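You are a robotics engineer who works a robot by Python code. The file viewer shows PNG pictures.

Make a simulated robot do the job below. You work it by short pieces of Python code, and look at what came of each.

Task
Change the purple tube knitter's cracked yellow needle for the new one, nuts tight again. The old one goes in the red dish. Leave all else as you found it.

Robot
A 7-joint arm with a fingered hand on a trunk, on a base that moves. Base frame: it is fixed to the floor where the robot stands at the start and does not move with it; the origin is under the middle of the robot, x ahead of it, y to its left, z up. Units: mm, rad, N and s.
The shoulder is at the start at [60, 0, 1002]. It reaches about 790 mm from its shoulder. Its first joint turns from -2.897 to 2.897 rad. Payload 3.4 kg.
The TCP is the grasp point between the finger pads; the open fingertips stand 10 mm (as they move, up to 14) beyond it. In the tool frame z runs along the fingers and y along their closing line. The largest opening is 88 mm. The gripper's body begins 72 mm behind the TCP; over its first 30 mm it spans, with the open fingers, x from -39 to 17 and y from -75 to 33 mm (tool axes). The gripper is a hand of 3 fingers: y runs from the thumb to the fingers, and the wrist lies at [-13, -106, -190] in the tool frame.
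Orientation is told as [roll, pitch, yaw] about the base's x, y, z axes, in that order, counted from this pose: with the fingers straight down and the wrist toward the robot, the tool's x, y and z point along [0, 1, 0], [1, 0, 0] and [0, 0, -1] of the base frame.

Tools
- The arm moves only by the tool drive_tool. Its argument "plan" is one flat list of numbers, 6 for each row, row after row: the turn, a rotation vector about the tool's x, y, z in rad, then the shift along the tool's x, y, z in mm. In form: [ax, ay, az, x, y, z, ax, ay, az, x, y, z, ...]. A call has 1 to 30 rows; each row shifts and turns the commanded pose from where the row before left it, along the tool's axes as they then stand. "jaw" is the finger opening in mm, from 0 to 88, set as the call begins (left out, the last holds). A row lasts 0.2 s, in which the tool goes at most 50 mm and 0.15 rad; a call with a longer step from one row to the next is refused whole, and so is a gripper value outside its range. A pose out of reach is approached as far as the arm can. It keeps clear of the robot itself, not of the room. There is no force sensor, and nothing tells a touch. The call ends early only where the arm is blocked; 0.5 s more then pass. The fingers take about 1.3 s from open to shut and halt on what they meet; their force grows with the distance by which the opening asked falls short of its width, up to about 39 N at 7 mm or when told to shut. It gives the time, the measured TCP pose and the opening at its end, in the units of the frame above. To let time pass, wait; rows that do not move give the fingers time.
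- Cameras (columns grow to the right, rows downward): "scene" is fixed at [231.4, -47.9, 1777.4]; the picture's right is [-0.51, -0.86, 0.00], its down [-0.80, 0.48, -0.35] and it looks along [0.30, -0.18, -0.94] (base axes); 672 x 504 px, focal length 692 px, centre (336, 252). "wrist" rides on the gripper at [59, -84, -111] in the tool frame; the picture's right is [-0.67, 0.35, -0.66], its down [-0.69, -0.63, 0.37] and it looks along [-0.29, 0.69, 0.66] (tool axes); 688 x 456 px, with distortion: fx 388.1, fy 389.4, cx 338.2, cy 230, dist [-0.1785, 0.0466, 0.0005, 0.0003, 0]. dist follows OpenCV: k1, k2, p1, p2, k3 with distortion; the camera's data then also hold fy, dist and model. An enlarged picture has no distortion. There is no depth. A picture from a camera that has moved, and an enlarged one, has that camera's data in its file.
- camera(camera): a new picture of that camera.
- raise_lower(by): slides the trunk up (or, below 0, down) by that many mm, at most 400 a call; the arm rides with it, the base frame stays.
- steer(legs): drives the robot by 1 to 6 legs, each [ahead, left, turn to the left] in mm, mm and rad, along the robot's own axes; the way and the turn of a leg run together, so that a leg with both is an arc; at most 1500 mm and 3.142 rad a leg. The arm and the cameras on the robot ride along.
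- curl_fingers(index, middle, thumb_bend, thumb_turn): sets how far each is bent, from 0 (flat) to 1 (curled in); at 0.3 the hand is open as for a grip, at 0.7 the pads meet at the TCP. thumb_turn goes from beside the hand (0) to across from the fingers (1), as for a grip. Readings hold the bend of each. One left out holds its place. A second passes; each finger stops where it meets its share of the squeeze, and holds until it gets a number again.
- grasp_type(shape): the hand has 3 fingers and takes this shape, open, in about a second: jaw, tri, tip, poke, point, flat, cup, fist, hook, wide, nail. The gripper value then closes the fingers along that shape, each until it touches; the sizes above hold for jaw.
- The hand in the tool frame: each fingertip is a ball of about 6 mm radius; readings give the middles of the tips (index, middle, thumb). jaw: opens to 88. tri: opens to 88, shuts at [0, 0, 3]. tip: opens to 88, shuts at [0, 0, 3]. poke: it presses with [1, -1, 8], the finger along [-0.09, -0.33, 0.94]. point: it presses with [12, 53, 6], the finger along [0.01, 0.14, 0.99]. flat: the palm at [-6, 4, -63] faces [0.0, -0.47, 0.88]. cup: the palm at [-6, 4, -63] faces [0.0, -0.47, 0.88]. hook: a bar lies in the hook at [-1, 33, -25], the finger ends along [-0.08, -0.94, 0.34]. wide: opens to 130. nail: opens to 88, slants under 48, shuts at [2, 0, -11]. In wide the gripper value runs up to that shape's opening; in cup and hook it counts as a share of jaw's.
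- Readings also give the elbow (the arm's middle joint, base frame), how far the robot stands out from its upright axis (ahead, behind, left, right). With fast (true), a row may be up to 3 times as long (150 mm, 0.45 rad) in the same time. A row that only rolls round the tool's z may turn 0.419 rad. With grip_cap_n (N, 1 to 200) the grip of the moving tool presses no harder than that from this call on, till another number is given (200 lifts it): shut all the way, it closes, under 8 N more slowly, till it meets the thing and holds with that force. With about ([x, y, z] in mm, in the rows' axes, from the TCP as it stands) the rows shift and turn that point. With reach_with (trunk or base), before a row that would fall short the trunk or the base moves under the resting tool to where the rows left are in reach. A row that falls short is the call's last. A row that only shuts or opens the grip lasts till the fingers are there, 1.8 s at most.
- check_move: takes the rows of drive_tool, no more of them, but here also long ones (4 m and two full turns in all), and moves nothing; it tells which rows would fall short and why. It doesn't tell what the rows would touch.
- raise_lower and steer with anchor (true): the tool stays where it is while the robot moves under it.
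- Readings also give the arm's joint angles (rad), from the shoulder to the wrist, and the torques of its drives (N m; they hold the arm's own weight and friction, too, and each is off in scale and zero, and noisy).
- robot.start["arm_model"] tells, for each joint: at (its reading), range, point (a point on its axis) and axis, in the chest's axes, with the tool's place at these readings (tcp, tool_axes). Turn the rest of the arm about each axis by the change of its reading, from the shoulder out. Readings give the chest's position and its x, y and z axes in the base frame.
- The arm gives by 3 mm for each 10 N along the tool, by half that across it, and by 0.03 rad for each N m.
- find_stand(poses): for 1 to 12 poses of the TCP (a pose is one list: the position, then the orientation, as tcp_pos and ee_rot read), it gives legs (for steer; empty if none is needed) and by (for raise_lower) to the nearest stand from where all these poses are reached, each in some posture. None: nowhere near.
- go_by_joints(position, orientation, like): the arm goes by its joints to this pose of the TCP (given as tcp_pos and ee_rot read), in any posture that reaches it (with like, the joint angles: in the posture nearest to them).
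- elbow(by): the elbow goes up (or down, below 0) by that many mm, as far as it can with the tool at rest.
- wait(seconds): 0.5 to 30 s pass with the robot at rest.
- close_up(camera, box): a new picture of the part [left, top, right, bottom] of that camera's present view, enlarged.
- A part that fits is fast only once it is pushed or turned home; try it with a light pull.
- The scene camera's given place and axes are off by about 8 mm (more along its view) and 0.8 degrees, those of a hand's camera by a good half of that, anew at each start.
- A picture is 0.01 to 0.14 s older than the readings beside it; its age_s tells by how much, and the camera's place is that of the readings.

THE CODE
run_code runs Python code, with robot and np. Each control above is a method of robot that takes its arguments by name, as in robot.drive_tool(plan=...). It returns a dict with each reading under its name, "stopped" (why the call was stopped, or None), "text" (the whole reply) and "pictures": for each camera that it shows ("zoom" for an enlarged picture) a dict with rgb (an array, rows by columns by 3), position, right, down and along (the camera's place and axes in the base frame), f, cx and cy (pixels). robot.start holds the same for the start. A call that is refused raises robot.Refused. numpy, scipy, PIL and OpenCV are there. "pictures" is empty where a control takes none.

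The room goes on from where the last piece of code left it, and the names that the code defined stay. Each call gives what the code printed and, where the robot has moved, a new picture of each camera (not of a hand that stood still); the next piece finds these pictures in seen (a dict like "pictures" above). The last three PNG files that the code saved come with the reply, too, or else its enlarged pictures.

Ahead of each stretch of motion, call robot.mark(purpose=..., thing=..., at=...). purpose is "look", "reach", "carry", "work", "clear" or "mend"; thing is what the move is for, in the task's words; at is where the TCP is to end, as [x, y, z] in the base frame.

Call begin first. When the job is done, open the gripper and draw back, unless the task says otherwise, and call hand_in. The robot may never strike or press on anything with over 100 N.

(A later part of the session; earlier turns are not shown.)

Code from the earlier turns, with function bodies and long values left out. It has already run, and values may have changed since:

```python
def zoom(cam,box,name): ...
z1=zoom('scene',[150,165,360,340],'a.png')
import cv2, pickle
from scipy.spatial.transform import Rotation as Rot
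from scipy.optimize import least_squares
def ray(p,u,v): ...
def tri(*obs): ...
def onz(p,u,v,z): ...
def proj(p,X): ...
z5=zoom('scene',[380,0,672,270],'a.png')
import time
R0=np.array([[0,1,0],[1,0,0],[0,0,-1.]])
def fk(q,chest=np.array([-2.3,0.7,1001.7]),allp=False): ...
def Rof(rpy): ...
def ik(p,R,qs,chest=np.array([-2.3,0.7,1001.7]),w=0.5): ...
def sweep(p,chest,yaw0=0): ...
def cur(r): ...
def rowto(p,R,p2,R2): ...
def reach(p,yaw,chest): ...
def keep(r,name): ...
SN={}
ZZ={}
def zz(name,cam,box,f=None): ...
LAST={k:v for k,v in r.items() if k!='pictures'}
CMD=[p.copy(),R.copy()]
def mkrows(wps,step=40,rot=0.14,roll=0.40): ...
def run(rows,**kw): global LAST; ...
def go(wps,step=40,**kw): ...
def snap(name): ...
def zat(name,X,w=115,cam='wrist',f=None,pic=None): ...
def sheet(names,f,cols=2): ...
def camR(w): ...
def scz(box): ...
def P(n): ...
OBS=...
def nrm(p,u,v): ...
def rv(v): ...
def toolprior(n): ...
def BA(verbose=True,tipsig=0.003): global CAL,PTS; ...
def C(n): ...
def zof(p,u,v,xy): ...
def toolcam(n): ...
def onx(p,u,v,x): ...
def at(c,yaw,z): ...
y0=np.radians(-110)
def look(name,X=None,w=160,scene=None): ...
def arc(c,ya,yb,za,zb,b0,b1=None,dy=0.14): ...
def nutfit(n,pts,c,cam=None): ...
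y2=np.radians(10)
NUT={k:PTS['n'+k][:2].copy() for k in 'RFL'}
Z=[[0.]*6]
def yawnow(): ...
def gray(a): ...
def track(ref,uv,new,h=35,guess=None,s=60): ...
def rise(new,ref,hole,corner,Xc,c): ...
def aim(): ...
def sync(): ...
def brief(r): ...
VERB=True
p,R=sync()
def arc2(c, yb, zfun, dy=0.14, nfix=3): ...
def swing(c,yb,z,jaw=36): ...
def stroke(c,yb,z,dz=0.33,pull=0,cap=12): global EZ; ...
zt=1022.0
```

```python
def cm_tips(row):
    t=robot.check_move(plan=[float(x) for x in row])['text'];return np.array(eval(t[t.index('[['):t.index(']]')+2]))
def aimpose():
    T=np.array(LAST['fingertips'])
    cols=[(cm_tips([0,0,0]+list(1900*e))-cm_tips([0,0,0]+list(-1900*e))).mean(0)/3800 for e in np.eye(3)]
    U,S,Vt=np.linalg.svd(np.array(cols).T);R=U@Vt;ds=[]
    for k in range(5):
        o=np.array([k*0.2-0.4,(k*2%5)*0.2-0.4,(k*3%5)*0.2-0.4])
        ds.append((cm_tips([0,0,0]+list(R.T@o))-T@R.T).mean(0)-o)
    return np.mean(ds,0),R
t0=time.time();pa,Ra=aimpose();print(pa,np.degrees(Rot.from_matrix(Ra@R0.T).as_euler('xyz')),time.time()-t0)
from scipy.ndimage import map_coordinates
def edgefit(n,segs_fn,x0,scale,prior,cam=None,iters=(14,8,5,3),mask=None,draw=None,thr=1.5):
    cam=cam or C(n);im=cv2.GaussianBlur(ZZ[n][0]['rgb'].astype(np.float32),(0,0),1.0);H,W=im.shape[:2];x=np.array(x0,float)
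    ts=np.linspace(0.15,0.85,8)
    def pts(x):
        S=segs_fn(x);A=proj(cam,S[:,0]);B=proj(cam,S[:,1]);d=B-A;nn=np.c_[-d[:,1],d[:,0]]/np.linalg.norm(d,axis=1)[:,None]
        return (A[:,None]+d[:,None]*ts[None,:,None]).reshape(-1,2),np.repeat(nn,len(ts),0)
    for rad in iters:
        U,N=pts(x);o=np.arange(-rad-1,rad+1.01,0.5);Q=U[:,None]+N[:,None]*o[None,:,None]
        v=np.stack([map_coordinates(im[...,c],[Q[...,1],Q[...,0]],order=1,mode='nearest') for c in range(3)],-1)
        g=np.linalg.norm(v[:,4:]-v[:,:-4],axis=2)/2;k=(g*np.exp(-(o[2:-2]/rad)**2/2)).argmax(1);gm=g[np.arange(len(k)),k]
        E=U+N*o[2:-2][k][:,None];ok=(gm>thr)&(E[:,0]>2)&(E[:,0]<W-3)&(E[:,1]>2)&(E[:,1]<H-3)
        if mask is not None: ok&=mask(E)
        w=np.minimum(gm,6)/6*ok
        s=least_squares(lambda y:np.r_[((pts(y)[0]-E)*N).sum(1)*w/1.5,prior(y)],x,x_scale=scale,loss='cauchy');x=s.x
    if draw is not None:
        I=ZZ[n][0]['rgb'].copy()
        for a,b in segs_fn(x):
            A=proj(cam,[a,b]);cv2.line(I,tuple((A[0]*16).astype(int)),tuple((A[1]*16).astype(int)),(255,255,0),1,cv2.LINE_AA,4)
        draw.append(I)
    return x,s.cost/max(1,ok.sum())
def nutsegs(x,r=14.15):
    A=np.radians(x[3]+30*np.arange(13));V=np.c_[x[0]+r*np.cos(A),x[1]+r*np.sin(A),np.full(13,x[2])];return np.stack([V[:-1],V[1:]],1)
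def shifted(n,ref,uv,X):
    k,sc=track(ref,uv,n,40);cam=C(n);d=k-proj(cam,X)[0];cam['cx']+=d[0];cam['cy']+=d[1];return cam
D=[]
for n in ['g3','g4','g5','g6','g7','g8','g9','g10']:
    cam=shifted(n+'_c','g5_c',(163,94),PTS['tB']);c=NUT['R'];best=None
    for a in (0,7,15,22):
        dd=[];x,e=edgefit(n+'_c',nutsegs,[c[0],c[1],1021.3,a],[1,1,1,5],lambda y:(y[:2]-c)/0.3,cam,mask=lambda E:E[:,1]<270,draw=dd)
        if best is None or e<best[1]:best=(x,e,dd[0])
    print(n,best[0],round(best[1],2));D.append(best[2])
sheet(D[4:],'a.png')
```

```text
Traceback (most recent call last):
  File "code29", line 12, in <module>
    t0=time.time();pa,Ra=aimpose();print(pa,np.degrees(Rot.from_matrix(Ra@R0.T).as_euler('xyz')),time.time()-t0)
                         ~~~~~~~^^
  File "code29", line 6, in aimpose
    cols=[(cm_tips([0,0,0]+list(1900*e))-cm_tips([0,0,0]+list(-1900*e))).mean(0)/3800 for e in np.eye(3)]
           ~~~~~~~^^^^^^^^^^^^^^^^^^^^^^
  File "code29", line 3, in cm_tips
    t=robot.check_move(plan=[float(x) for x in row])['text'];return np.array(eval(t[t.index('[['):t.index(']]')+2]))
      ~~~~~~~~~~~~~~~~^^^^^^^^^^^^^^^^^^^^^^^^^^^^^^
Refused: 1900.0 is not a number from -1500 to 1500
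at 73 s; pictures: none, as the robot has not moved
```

```python
def aimpose():
    T=np.array(LAST['fingertips'])
    cols=[(cm_tips([0,0,0]+list(1000*e))-cm_tips([0,0,0]+list(-1000*e))).mean(0)/2000 for e in np.eye(3)]
    U,S,Vt=np.linalg.svd(np.array(cols).T);R=U@Vt;ds=[]
    for k in range(5):
        o=np.array([k*0.2-0.4,(k*2%5)*0.2-0.4,(k*3%5)*0.2-0.4])
        ds.append((cm_tips([0,0,0]+list(R.T@o))-T@R.T).mean(0)-o)
    return np.mean(ds,0),R
t0=time.time();pa,Ra=aimpose();print(pa,np.degrees(Rot.from_matrix(Ra@R0.T).as_euler('xyz')),time.time()-t0)
from scipy.ndimage import map_coordinates
def edgefit(n,segs_fn,x0,scale,prior,cam=None,iters=(14,8,5,3),mask=None,draw=None,thr=1.5):
    cam=cam or C(n);im=cv2.GaussianBlur(ZZ[n][0]['rgb'].astype(np.float32),(0,0),1.0);H,W=im.shape[:2];x=np.array(x0,float)
    ts=np.linspace(0.15,0.85,8)
    def pts(x):
        S=segs_fn(x);A=proj(cam,S[:,0]);B=proj(cam,S[:,1]);d=B-A;nn=np.c_[-d[:,1],d[:,0]]/np.linalg.norm(d,axis=1)[:,None]
        return (A[:,None]+d[:,None]*ts[None,:,None]).reshape(-1,2),np.repeat(nn,len(ts),0)
    for rad in iters:
        U,N=pts(x);o=np.arange(-rad-1,rad+1.01,0.5);Q=U[:,None]+N[:,None]*o[None,:,None]
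        v=np.stack([map_coordinates(im[...,c],[Q[...,1],Q[...,0]],order=1,mode='nearest') for c in range(3)],-1)
        g=np.linalg.norm(v[:,4:]-v[:,:-4],axis=2)/2;k=(g*np.exp(-(o[2:-2]/rad)**2/2)).argmax(1);gm=g[np.arange(len(k)),k]
        E=U+N*o[2:-2][k][:,None];ok=(gm>thr)&(E[:,0]>2)&(E[:,0]<W-3)&(E[:,1]>2)&(E[:,1]<H-3)
        if mask is not None: ok&=mask(E)
        w=np.minimum(gm,6)/6*ok
        s=least_squares(lambda y:np.r_[((pts(y)[0]-E)*N).sum(1)*w/1.5,prior(y)],x,x_scale=scale,loss='cauchy');x=s.x
    if draw is not None:
        I=ZZ[n][0]['rgb'].copy()
        for a,b in segs_fn(x):
            A=proj(cam,[a,b]);cv2.line(I,tuple(int(t) for t in A[0]*16),tuple(int(t) for t in A[1]*16),(255,255,0),1,cv2.LINE_AA,4)
        draw.append(I)
    return x,s.cost/max(1,ok.sum())
def nutsegs(x,r=14.15):
    A=np.radians(x[3]+30*np.arange(13));V=np.c_[x[0]+r*np.cos(A),x[1]+r*np.sin(A),np.full(13,x[2])];return np.stack([V[:-1],V[1:]],1)
def shifted(n,ref,uv,X):
    k,sc=track(ref,uv,n,40);cam=C(n);d=k-proj(cam,X)[0];cam['cx']+=d[0];cam['cy']+=d[1];return cam
D=[]
for n in ['g3','g4','g5','g6','g7','g8','g9','g10']:
    cam=shifted(n+'_c','g5_c',(163,94),PTS['tB']);c=NUT['R'];best=None
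    for a in (0,7,15,22):
        dd=[];x,e=edgefit(n+'_c',nutsegs,[c[0],c[1],1021.3,a],[1,1,1,5],lambda y:(y[:2]-c)/0.3,cam,mask=lambda E:E[:,1]<270,draw=dd)
        if best is None or e<best[1]:best=(x,e,dd[0])
    print(n,best[0],round(best[1],2));D.append(best[2])
sheet(D[4:],'a.png')
```

```text
[ 495.92 -154.59 1021.86] [ 0.12  0.39 10.1 ] 4.0984110832214355
g3 [ 497.8  -155.88 1019.2    16.6 ] 0.1
g4 [ 497.53 -155.85 1019.91  -14.91] 0.1
g5 [ 497.48 -155.88 1020.42   13.69] 0.08
g6 [ 497.13 -155.72 1021.21    4.35] 0.09
g7 [ 496.78 -155.71 1021.83   -4.18] 0.09
g8 [ 497.68 -155.94 1021.09   -3.89] 0.12
g9 [ 497.41 -155.75 1021.57   27.67] 0.11
g10 [ 496.88 -155.61 1022.6    -3.51] 0.1
at 73 s; pictures: scene, wrist, a.png
```

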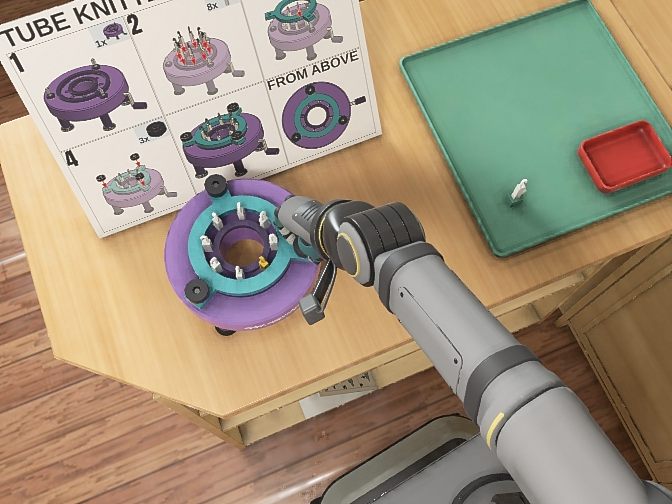

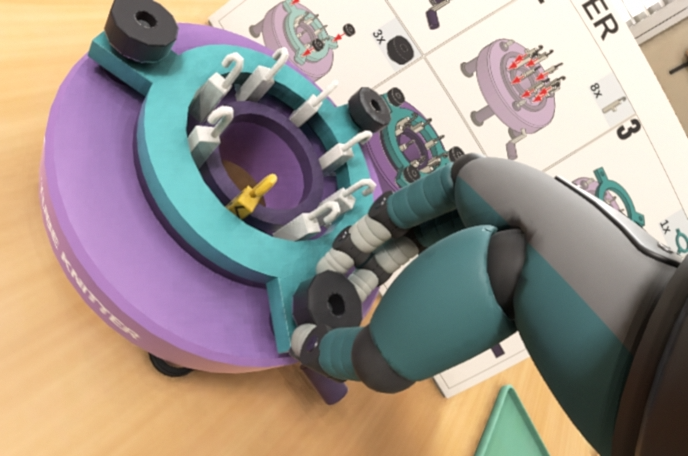

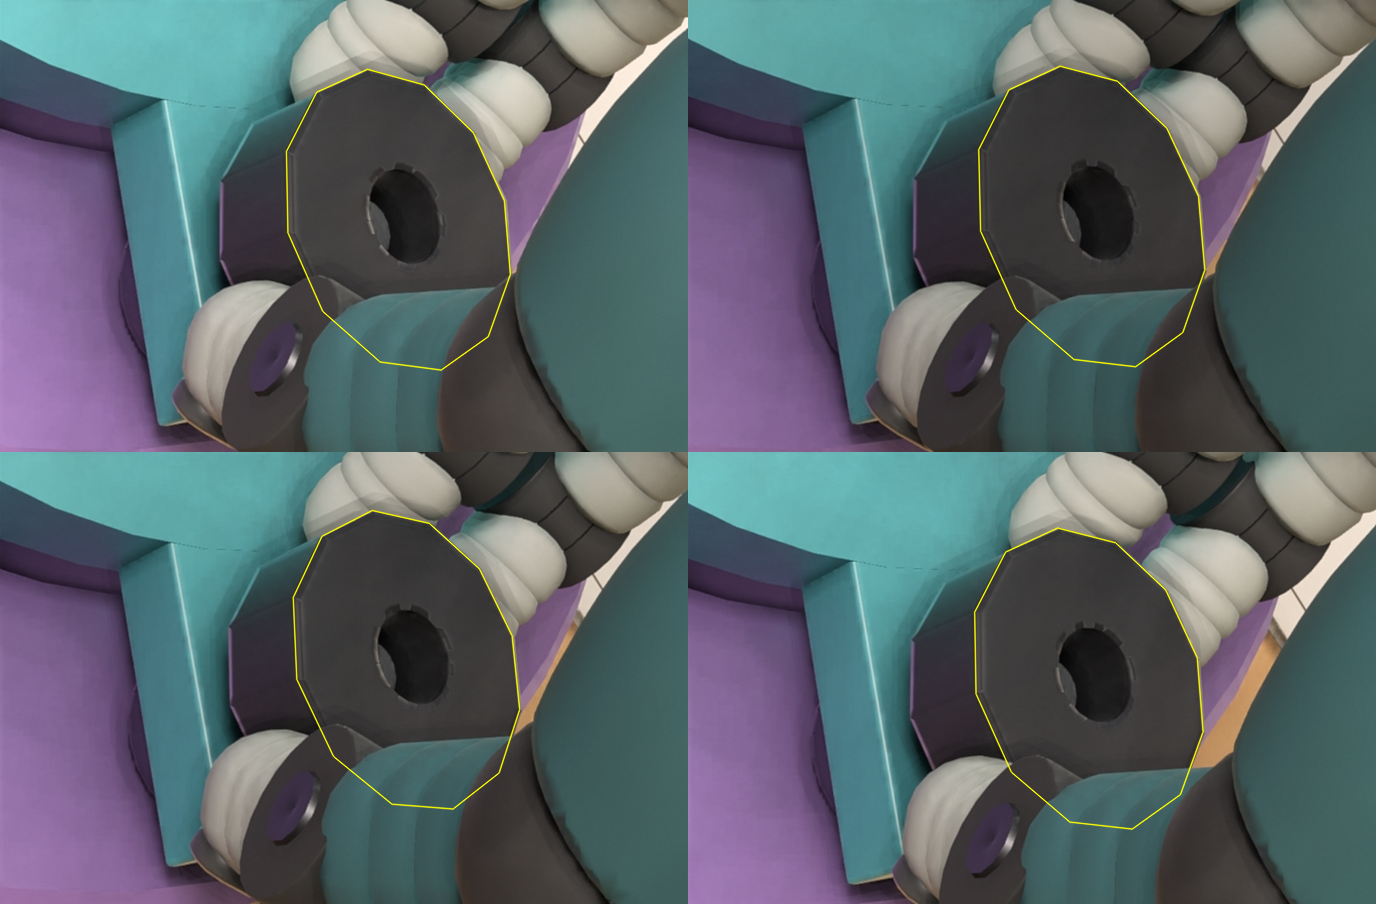

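```python
def brief(r):
    global MEAS,ERR
    want=CMD[0].copy()
    w=robot.camera(camera='wrist')['pictures']['wrist'];SN['_']={'r':dict(LAST),'w':w};MEAS=toolprior('_')
    pa,Ra=aimpose();CMD[0],CMD[1]=pa,Ra;ERR=MEAS[0]-pa
    print('t',r['t'],'tcp',MEAS[0].round(1),'rpy',np.degrees(Rot.from_matrix(MEAS[1]@R0.T).as_euler('xyz')).round(1),'meas-aim',ERR.round(1),'aim-want',(pa-want).round(1),'gap',r['finger_gap'],'' if not r['stopped'] else r['stopped'])
    if VERB: print('   tips',r['fingertips'],'q',r['joint angles'],'tq',r['joint torques'])
    extra=[l for l in r['text'].split('\n') if l.split(':')[0] not in r]
    if extra: print('   note:',extra)
CMD[0],CMD[1]=pa,Ra
def nutz(n,c,zg,cam=None,mask=lambda E:E[:,1]<270,draw=None):
    best=None
    for z in (zg,zg+1.5):
      for a in (0,10,20):
        dd=[];x,e=edgefit(n,nutsegs,[c[0],c[1],z,a],[1,1,1,5],lambda y:(y[:2]-c)/0.03,cam,mask=mask,draw=dd)
        if best is None or e<best[1]:best=(x,e,dd[0])
    if draw is not None:draw.append(best[2])
    return best[0],best[1]
def quiet(name,X,w=160):
    d=snap(name);zat(name+'_c',X,w=w,pic=d['w'])
zt=1022.7;VERB=False;D=[];gi=10
for k in range(4):
    gi+=1;n='g%d'%gi
    swing(NUT['R'],y0,zt-3);stroke(NUT['R'],y2,zt-3,dz=0.4,pull=3)
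    quiet(n,[497,-155,1017]);x,e=nutz(n+'_c',NUT['R'],zt+0.4,shifted(n+'_c','g5_c',(163,94),PTS['tB']),draw=D)
    print('  nut',x,round(e,2),LAST['joint torques'])
    if x[2]>zt+1.1 or ERR[2]>-0.9 or x[2]<zt+0.1:break
    zt=x[2]
sheet(D,'a.png')
```

```text
t 77.7 tcp [ 497.9 -154.2 1019.9] rpy [   0.2   -0.1 -110. ] meas-aim [-0.4  2.   0.1] aim-want [ 0.4 -0.   0. ] gap 35.2 
t 82.3 tcp [ 496.5 -154.7 1021.5] rpy [-0.4 -0.1  9.9] meas-aim [ 0.1 -0.1 -1.3] aim-want [-0.2 -0.1 -0.3] gap 16.9 
  nut [ 497.22 -155.7  1022.75   -7.88] 0.19 [0.79, -8.34, -1.75, -9.98, -0.06, -1.05, -0.07]
at 82 s; pictures: scene, wrist, a.png
```

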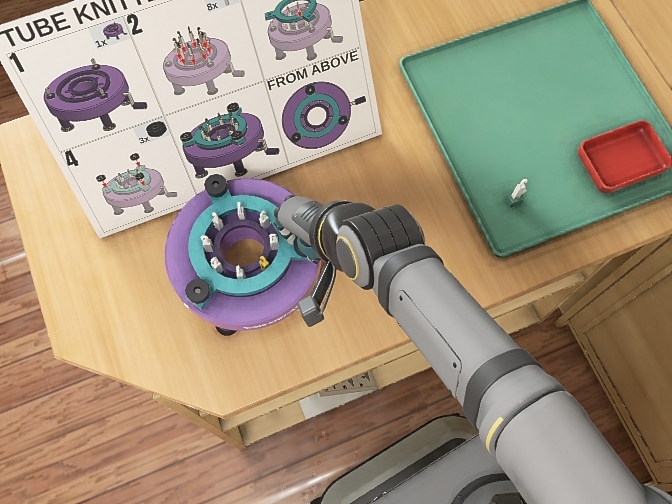

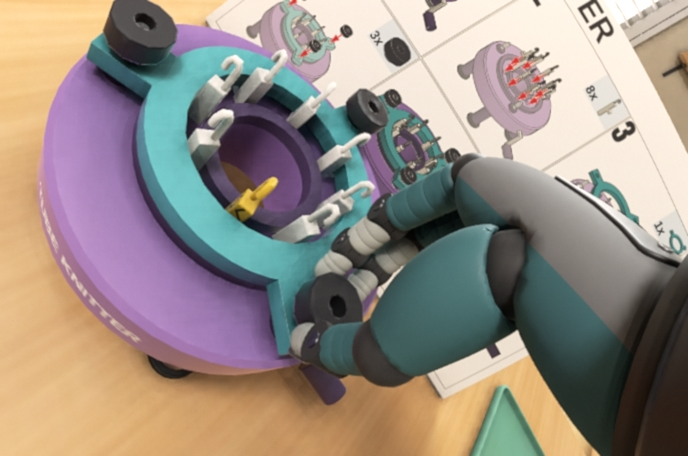

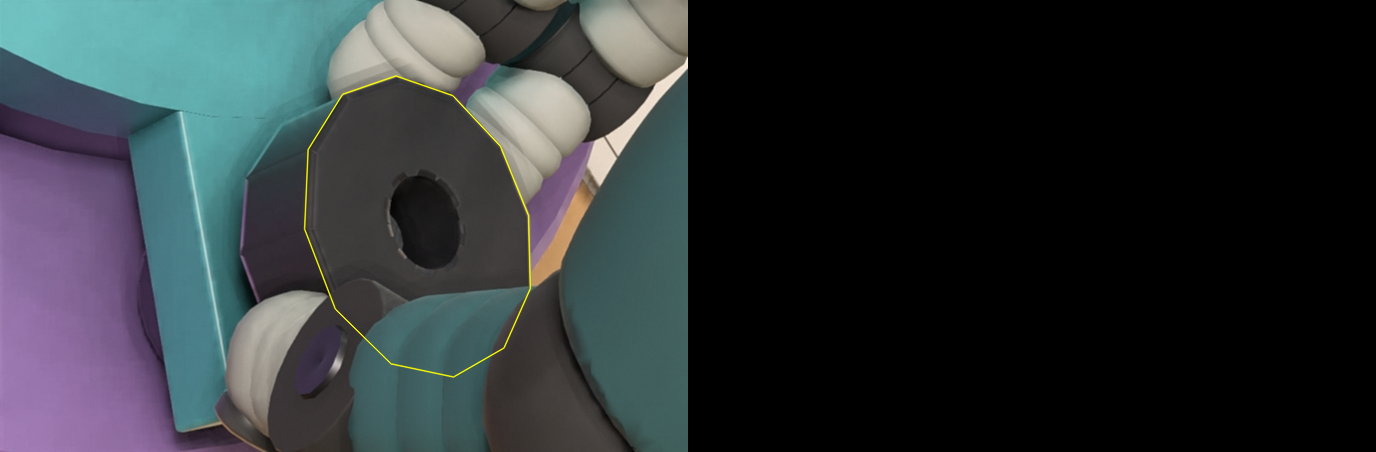

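```python
ZZ['z1']=(z1,'scene',{})
def kcheck(n,f=None):
    zz(n,'scene',[150,165,360,340],f)
    out=[]
    for nm,uv in [('F',(222,57)),('L',(169,361)),('text',(330,467)),('foot',(250,478)),('needle',(197,222)),('crank',(590,165))]:
        try:
            k,sc=track('z1',uv,n,22,s=20);out.append((nm,(k-uv).round(0).tolist(),round(sc,2)))
        except Exception as e: pass
    print(out)
kcheck('k1','a.png')
```

```text
[('F', [1.0, 0.0], 0.98), ('L', [1.0, 0.0], 0.99), ('text', [1.0, 0.0], 0.99), ('foot', [1.0, 0.0], 1.0), ('needle', [1.0, 0.0], 1.0), ('crank', [9.0, -15.0], 0.22)]
at 82 s; pictures: a.png
```

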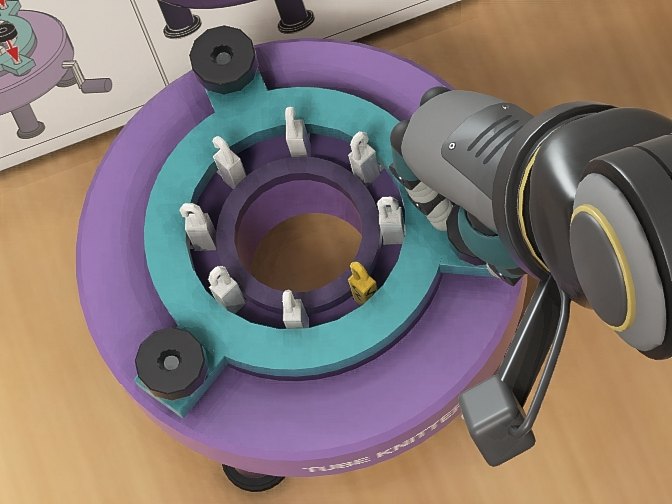

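```python
def nutz(n,c,zg,cam=None,mask=lambda E:E[:,1]<270,draw=None):
    best=None
    for z in (zg,zg+1.5):
      for a in (0,10,20):
        dd=[];x,e=edgefit(n,lambda y:nutsegs([c[0],c[1],y[0],y[1]]),[z,a],[1,5],lambda y:[],cam,mask=mask,draw=dd)
        if best is None or e<best[1]:best=(x,e,dd[0])
    if draw is not None:draw.append(best[2])
    return best[0],best[1]
for n in ['g3','g5','g8','g10','g11']: print(n,nutz(n+'_c',NUT['R'],1021.5,shifted(n+'_c','g5_c',(163,94),PTS['tB'])))
zt=nutz('g11_c',NUT['R'],1023,shifted('g11_c','g5_c',(163,94),PTS['tB']))[0][0];D=[]
for k in range(4):
    gi+=1;n='g%d'%gi
    swing(NUT['R'],y0,zt-3.3);stroke(NUT['R'],y2,zt-3.3,dz=0.4,pull=2.4)
    quiet(n,[497,-155,1018]);x,e=nutz(n+'_c',NUT['R'],zt+0.4,shifted(n+'_c','g5_c',(163,94),PTS['tB']),draw=D)
    print('  nut',x,round(e,2),LAST['joint torques'])
    if x[0]>zt+0.85 or x[0]<zt+0.1:break
    zt=x[0]
sheet(D,'a.png')
```

```text
g3 (array([1020.19,   16.27]), np.float64(0.17932527849880653))
g5 (array([1021.17,  -15.5 ]), np.float64(0.09242983738104964))
g8 (array([1021.99,   -4.65]), np.float64(0.1527409501328151))
g10 (array([1022.66,   26.14]), np.float64(0.12240753200218223))
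g11 (array([1023.23,   21.27]), np.float64(0.2115888606411182))
t 86.9 tcp [ 498.2 -154.9 1019.8] rpy [   0.3    0.1 -110.2] meas-aim [ 0.2  1.2 -0. ] aim-want [ 0.1  0.1 -0.1] gap 36.5 
t 91.5 tcp [ 496.4 -156.3 1021.1] rpy [-0.3 -0.2  9.7] meas-aim [-0.4 -2.2 -1.3] aim-want [ 0.2  0.4 -0.3] gap 20.7 
  nut [1023.48   16.39] 0.28 [-1.44, -7.15, 0.8, -9.01, 0.63, -0.71, 0.16]
t 96.3 tcp [ 497.3 -155.5 1020.2] rpy [   0.2   -0.1 -110.1] meas-aim [-0.1  1.  -0. ] aim-want [-0.4 -0.4  0. ] gap 35.4 
t 100.5 tcp [ 496.7 -155.7 1022.7] rpy [ 0.  -0.2  9.9] meas-aim [-0.4 -1.7  0.5] aim-want [ 0.5  0.5 -0.7] gap 18.7 
  nut [1025.88   12.26] 0.34 [-0.92, -5.78, 0.51, -7.48, 0.46, -0.49, 0.13]
at 101 s; pictures: scene, wrist, a.png
```

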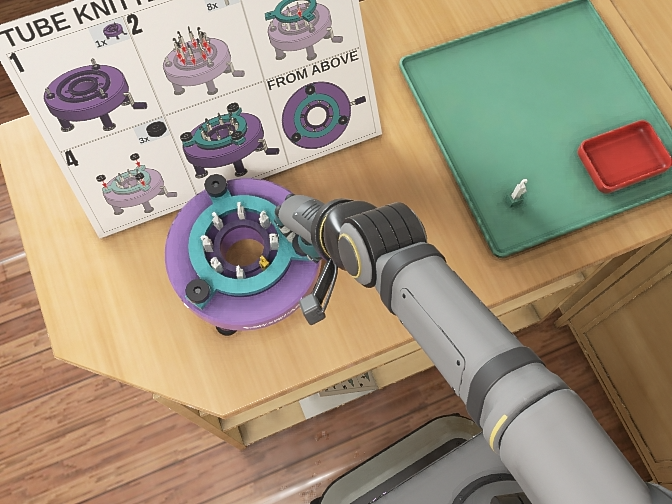

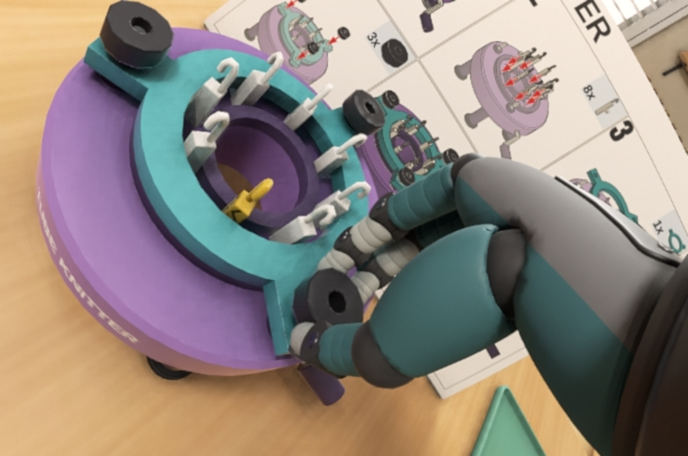

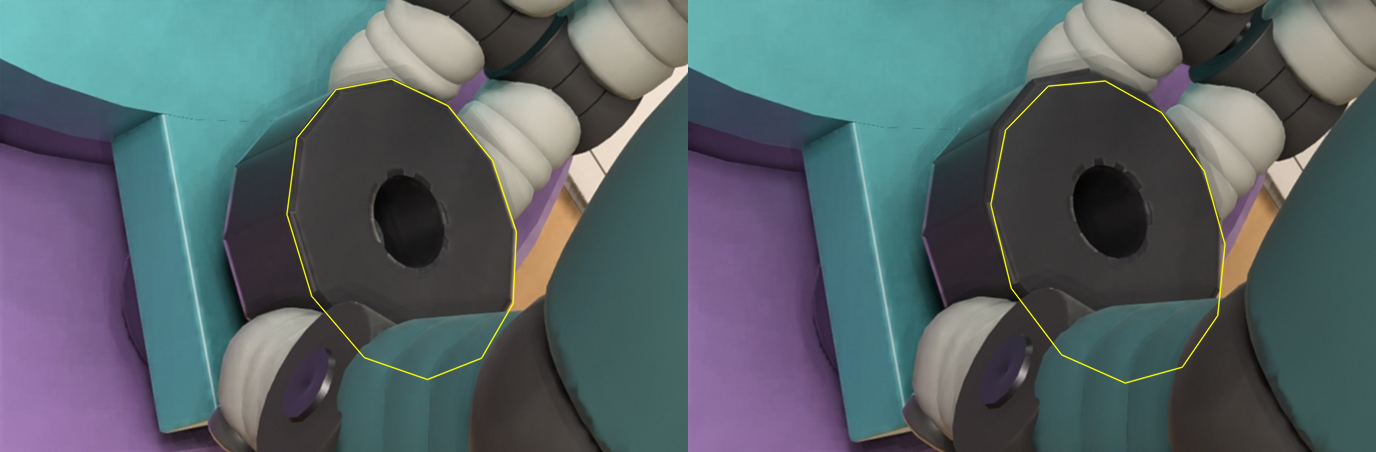

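```python
ZZ['z5']=(z5,'scene',{})
print('tray',[onz(C('z5'),u,v,912).round(0) for u,v in [(345,478),(165,110),(515,0)]])
print('dish',[onz(C('z5'),u,v,927).round(0) for u,v in [(497,270),(625,224),(548,352),(672,310)]])
PARK={'R':np.array([525,-458.]),'L':np.array([575,-466.]),'F':np.array([625,-474.])}
robot.mark(purpose='carry',thing='right nut to the tray',at=[525,-458,917])
p=CMD[0].copy();yp=np.radians(-10)
go([(p+[0,0,6],y2,3),(p+[0,0,16],y2,10),(p+[0,-12,36],y2,25),([505,-250,1060],np.radians(4),40),(at(PARK['R'],yp,1000)+[0,30,0],yp,45),(at(PARK['R'],yp,965),yp,30),(at(PARK['R'],yp,940),yp,15)])
look('h1',CMD[0]+[0,0,-8],w=200,scene=[205,195,337,294]);
```

```text
tray [array([ 390., -385.,  912.]), array([ 720., -443.,  912.]), array([ 663., -750.,  912.])]
dish [array([ 464., -573.,  927.]), array([ 446., -680.,  927.]), array([ 391., -563.,  927.]), array([ 372., -663.,  927.])]
t 104.2 tcp [ 523.3 -456.1  942. ] rpy [  0.1  -0.2 -10. ] meas-aim [-1.6  0.8  1.8] aim-want [-0.2 -0.   0.2] gap 18.9 
h1 tool [ 523.34 -456.09  942.02] yaw [  0.07  -0.22 -10.04] bias [-1.65  0.76  1.82]
at 104 s; pictures: scene, wrist, a.png
```

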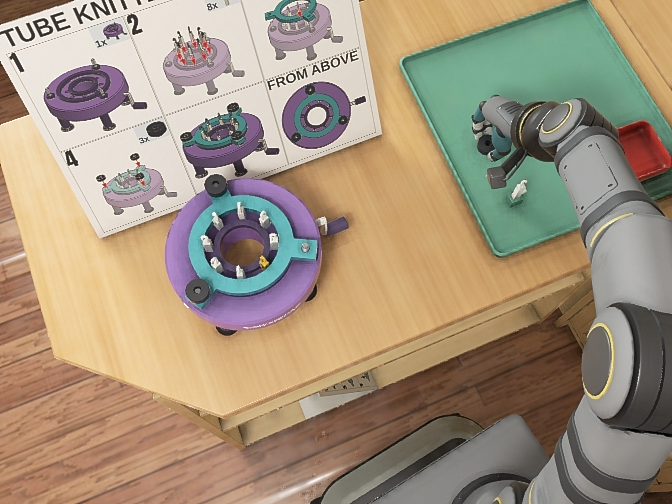

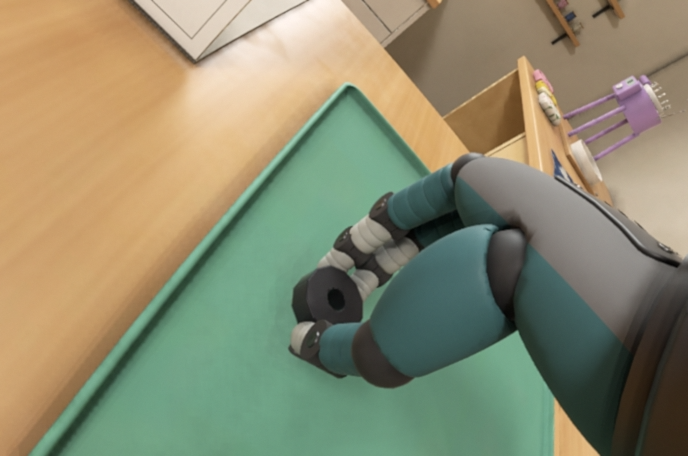

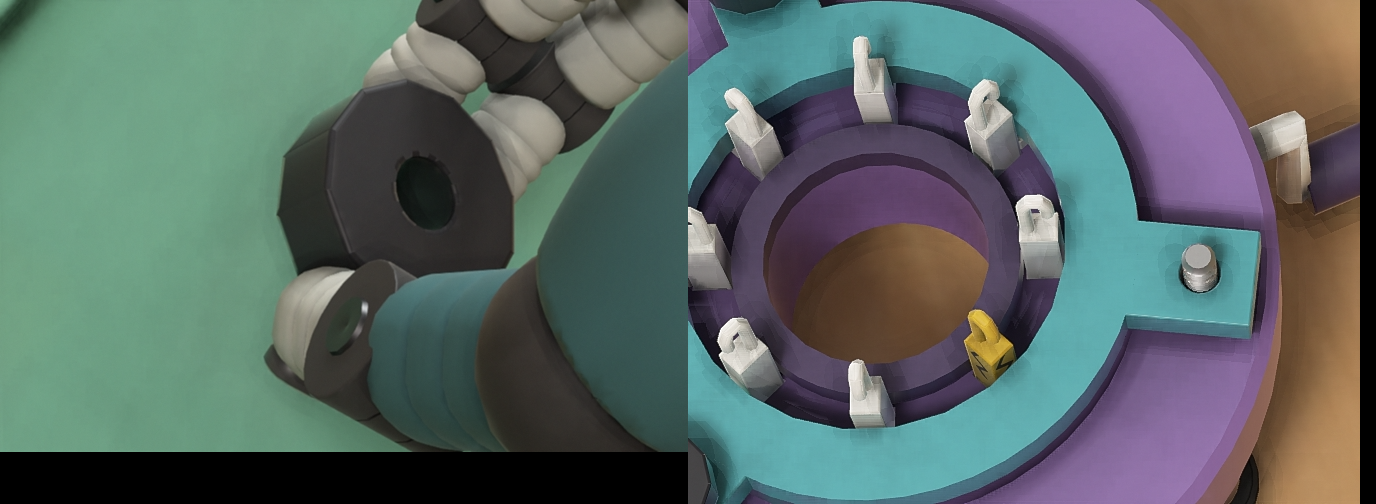

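```python
def nut6(x,cam,r=14.1,h=10.0):
    Rn=rv([x[4]/57.3,x[5]/57.3,0]);A=np.radians(x[3]+30*np.arange(13));L=np.c_[r*np.cos(A),r*np.sin(A),np.zeros(13)]
    return x[:3]+L@Rn.T,x[:3]+(L-[0,0,h])@Rn.T
def nutfit6(n,g,mask=None,draw=None,cam=None,tiltsig=10):
    cam=cam or C(n);best=None
    for a in (0,10,20):
        x0=np.r_[g,a,0,0];T,B=nut6(x0,cam);mid=(B[:-1]+B[1:])/2;nr=mid-B[:-1].mean(0);nr/=np.linalg.norm(nr,axis=1)[:,None]
        vd=cam['position']-mid;vd/=np.linalg.norm(vd,axis=1)[:,None];vis=(nr*vd).sum(1)>0.12
        def segs(x):
            T,B=nut6(x,cam);return np.r_[np.stack([T[:-1],T[1:]],1),np.stack([B[:-1],B[1:]],1)[vis]]
        dd=[];x,e=edgefit(n,segs,x0,[1,1,1,5,5,5],lambda y:np.r_[(y[:3]-g)/4,y[4:]/tiltsig],cam,iters=(18,12,8,5,3),mask=mask,draw=dd)
        if best is None or e<best[1]:best=(x,e,dd[0])
    if draw is not None:draw.append(best[2])
    return best[0],round(best[1],2)
D=[];p,R=toolprior('h1')
g=onz(C('h1_c'),426,192,p[2]+3);x,e=nutfit6('h1_c',g,mask=lambda E:E[:,1]<262,draw=D);print(x,e,'in tool',R.T@(x[:3]-p))
zz('h1_far','wrist',[560,40,688,170]);D.append('h1_far')
sheet(D,'a.png')
```

```text
[ 525.27 -456.55  943.86   28.28   -3.31    0.68] 0.05 in tool [-0.11  1.98 -1.83]
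at 104 s; pictures: a.png
```

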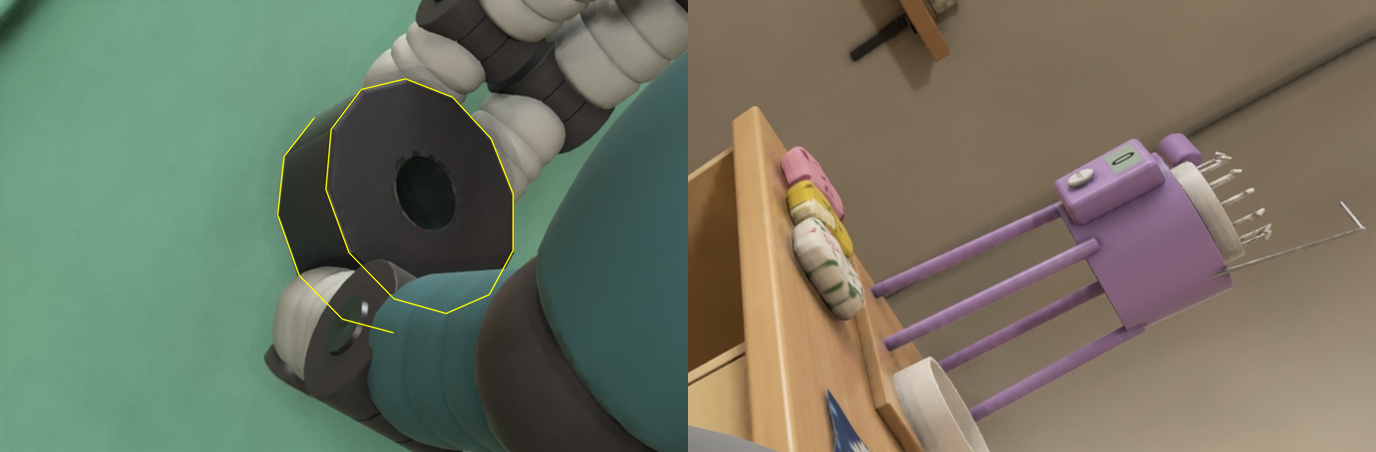

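```python
go([(at(PARK['R'],yp,925),yp,8),(at(PARK['R'],yp,917.3),yp,3)])
print(LAST['joint torques'])
quiet('h2',CMD[0]+[0,0,-5],w=200)
robot.mark(purpose='clear',thing='right nut on the tray',at=[525,-458,960])
rows,_,_=mkrows([(at(PARK['R'],yp,925),yp,8),(at(PARK['R'],yp,950),yp,25)]);run(Z+rows,jaw=36)
quiet('h3',np.r_[PARK['R'],915],w=160)
robot.mark(purpose='reach',thing='left nut of the tube knitter',at=[511,-21,1017])
yL0,yL1=np.radians(-18),np.radians(102)
go([([522,-420,1005],yp,40),([515,-300,1065],yp,45),([510,-120,1075],np.radians(-15),45),(at(NUT['L'],yL0,1062)+[0,-10,0],yL0,40),(at(NUT['L'],yL0,1045),yL0,15)])
quiet('l0',PTS['nL'])
sheet(['h2_c','h3_c','l0_c'],'a.png')
print(proj(C('l0_c'),PTS['nL']))
```

```text
t 105.5 tcp [ 525.  -457.   917.4] rpy [  0.1  -0.2 -10. ] meas-aim [-0.2 -0.1  0.2] aim-want [-0.  -0.  -0.1] gap 18.9 
[0.39, -12.68, 0.75, -5.35, 0.17, -0.24, 0.0]
t 107.8 tcp [ 524.7 -457.6  950.4] rpy [  0.   -0.2 -10. ] meas-aim [-0.  -0.6 -0. ] aim-want [-0.5 -0.2  0.4] gap 33.6 
t 111.3 tcp [ 511.4  -18.8 1045.1] rpy [  0.2  -0.2 -18. ] meas-aim [-0.   0.8 -0.1] aim-want [0.1 0.2 0.2] gap 33.7 
[[366.28 219.94]]
at 111 s; pictures: scene, wrist, a.png
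```

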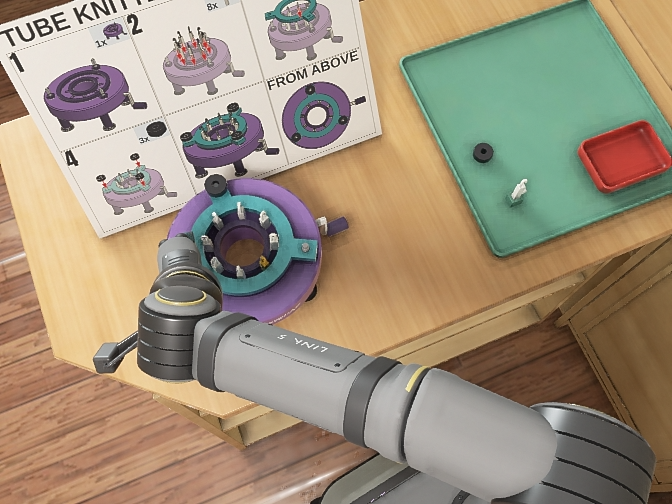

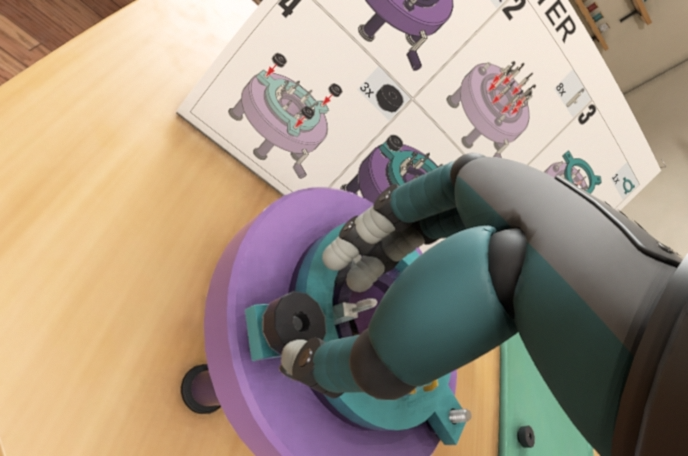

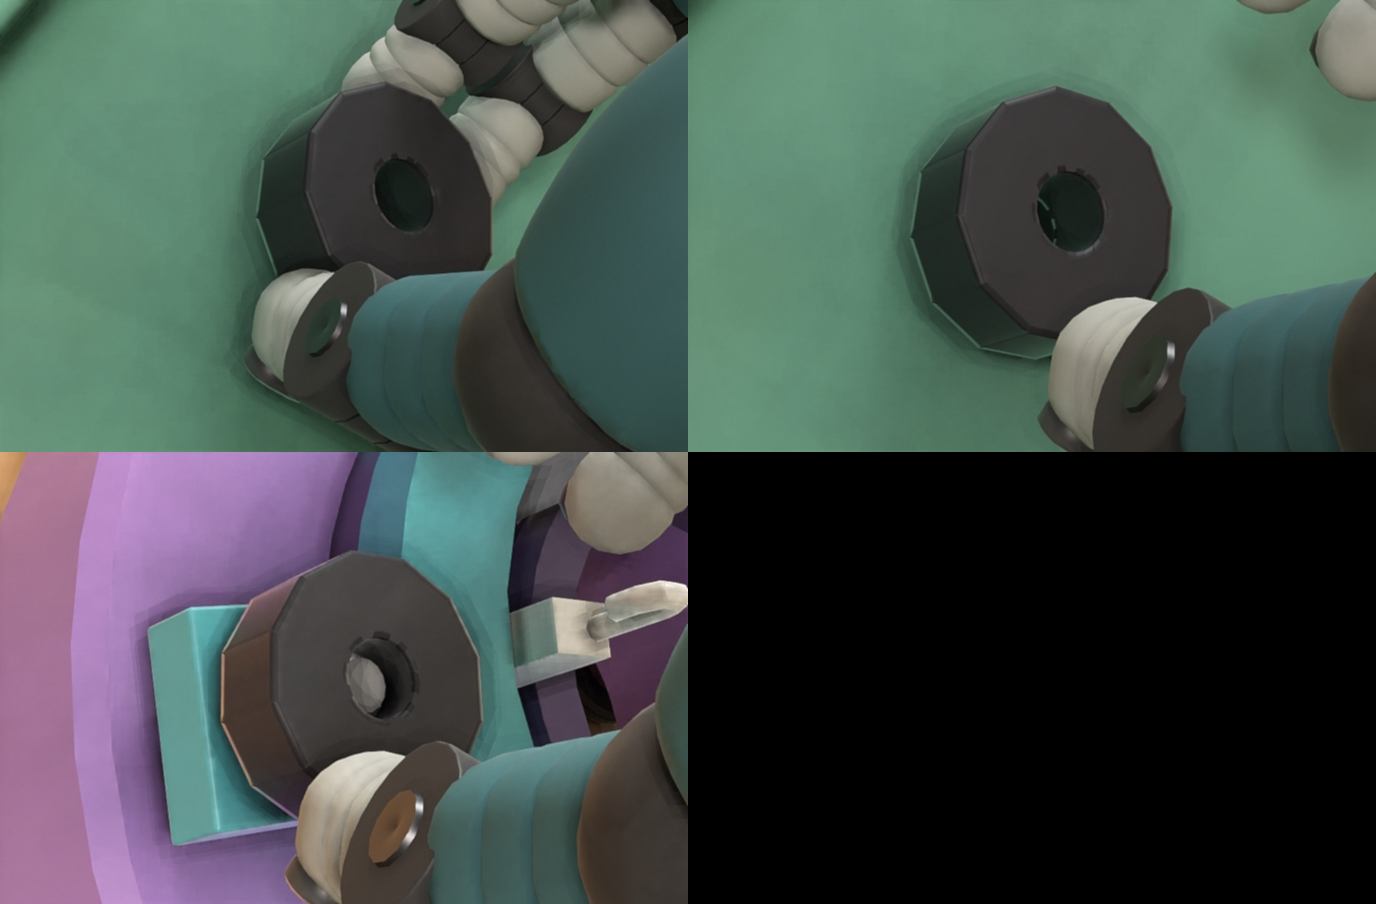

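```python
zat('l0_R',[497,-155.6,1010]);zat('l0_sh',PTS['sCo']);zz('l0_s','scene',[277,225,333,267])
sheet(['l0_R','l0_s'],'a.png')
print(onz(C('l0_c'),381,223,1019.9),onz(C('g3_L'),385,106,1019.9),onz(C('p2_L'),156,150,1019.9),onz(C('z1'),169,361,1019.9))
print(nutfit6('h3_c',onz(C('h3_c'),383,212,920),mask=lambda E:E[:,1]<290))
print(nutfit6('l0_c',onz(C('l0_c'),381,223,1020),mask=lambda E:E[:,1]<280))
OBS['nL']+=[('l0_c',381,223)];BA(False);print({k:PTS[k] for k in('nR','nF','nL')})
yy=np.radians(-18)
t=robot.check_move(plan=[float(x) for x in rowto(*CMD,at(NUT['L'],yy,1017),Rof([0,0,yy]))]+[0,0,-0.149,0,0,0]*16);print(t['text'])
```

```text
[ 511.4   -22.96 1019.9 ] [ 511.15  -20.81 1019.9 ] [ 511.1   -20.85 1019.9 ] [ 511.37  -21.19 1019.9 ]
(array([ 526.72, -458.38,  917.25,    0.21,   -0.95,   -0.56]), np.float64(0.11))
(array([ 511.76,  -23.48, 1018.88,   -0.74,   -0.49,    1.02]), np.float64(0.05))
{'nR': array([ 496.87, -155.74, 1019.99]), 'nF': array([ 620.82, -100.91, 1020.31]), 'nL': array([ 510.61,  -21.71, 1021.06])}
every row is in reach
fingertips at the last pose, as now bent (base frame): [[496.0, -1.0, 1013.0], [508.0, 6.0, 1014.0], [523.0, -42.0, 1014.0]]
at 111 s; pictures: scene, wrist, a.png
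```

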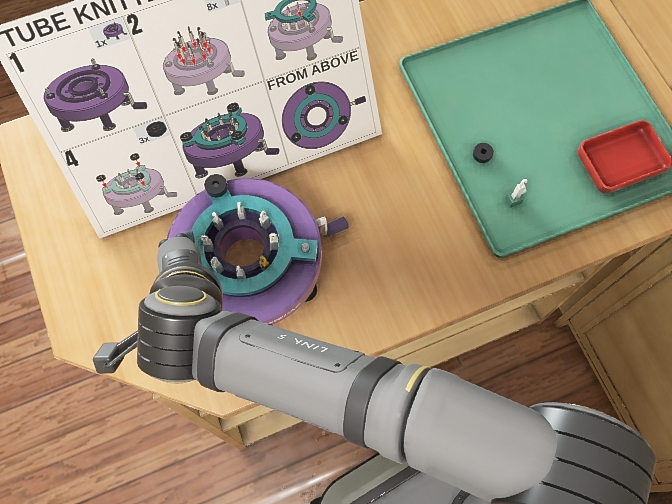

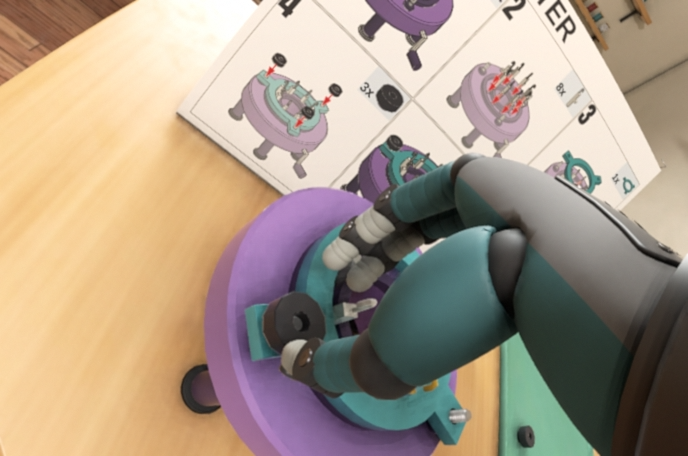

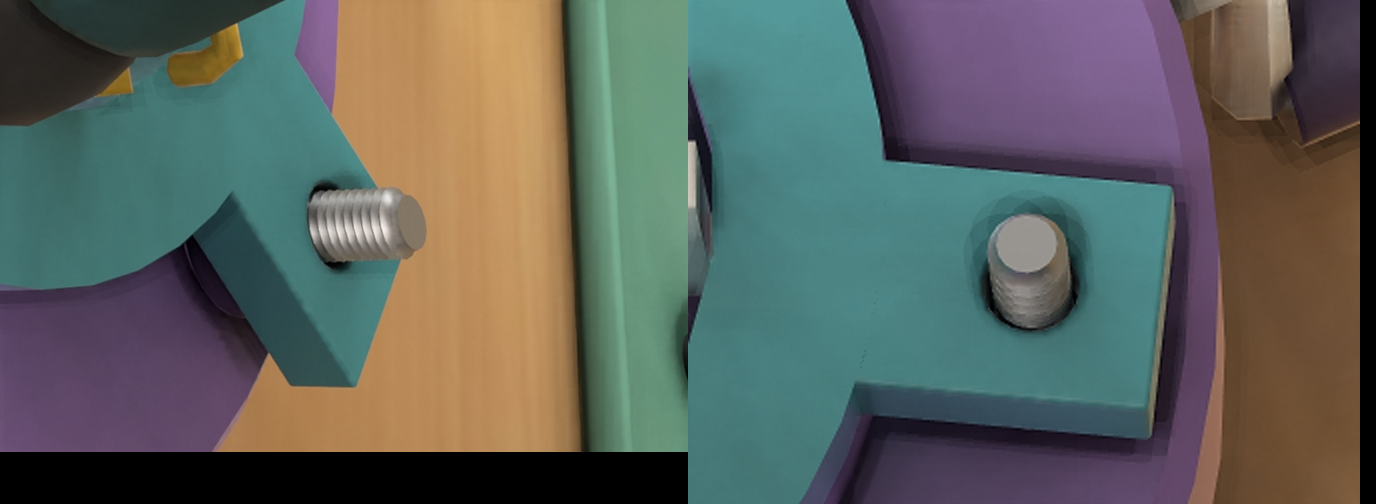

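```python
OBS['sR']=[('p2_R',282,196),('p3_R',281,287),('l0_R',412,226),('l0_s',338,244)];OBS['tB']+=[('l0_R',234,191),('l0_s',170,381)];OBS['tA']+=[('l0_s',197,159)]
BA(False);print({k:PTS[k] for k in('nR','nF','nL','sR')},CAL['tools']['l0'][0],toolprior('l0')[0])
NUT['L']=np.array([511.1,-21.5]);NUT['F']=np.array([621.0,-100.9])
go([(at(NUT['L'],yL0,1030),yL0,8),(at(NUT['L'],yL0,1017.0),yL0,7)],jaw=36)
quiet('l1',[511,-21.5,1016])
robot.mark(purpose='work',thing='left nut: unscrew',at=[511,-21.5,1017])
stroke(NUT['L'],yL1,1017.0,dz=0.4,cap=20);print(LAST['fingertips'],LAST['joint angles'],LAST['joint torques'])
quiet('l2',[511,-21.5,1016]);kcheck('k2')
sheet(['l1_c','l2_c','k2'],'a.png')
```

```text
{'nR': array([ 496.85, -155.87, 1020.02]), 'nF': array([ 620.63, -101.07, 1020.18]), 'nL': array([ 511.08,  -21.63, 1020.39]), 'sR': array([ 496.75, -155.94, 1016.62])} [ 511.57  -18.25 1044.41] [ 511.44  -18.78 1045.05]
t 112.6 tcp [ 512.4  -20.4 1017.4] rpy [  0.1  -0.2 -18. ] meas-aim [1.1 0.  0.4] aim-want [-0.1 -0.  -0. ] gap 33.7 
t 116.8 tcp [ 509.8  -22.  1018.2] rpy [  0.2  -0.4 102. ] meas-aim [-0.3 -0.4  1.4] aim-want [ 0.2  0.1 -0.6] gap 17.1 
[[8.1, 11.9, 3.1], [-9.0, 15.8, 3.1], [-0.4, -16.4, 1.9]] [0.6, 0.808, 1.215, 1.403, -0.112, 1.23, -1.337] [0.39, -12.24, 3.49, -6.84, 0.11, -0.71, -0.17]
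[('F', [17.0, 13.0], 0.18), ('L', [-3.0, -2.0], 0.17), ('text', [-4.0, 0.0], 0.97), ('foot', [-2.0, -1.0], 0.99), ('needle', [-10.0, 19.0], 0.64), ('crank', [-3.0, 6.0], 0.84)]
at 117 s; pictures: scene, wrist, a.png
```

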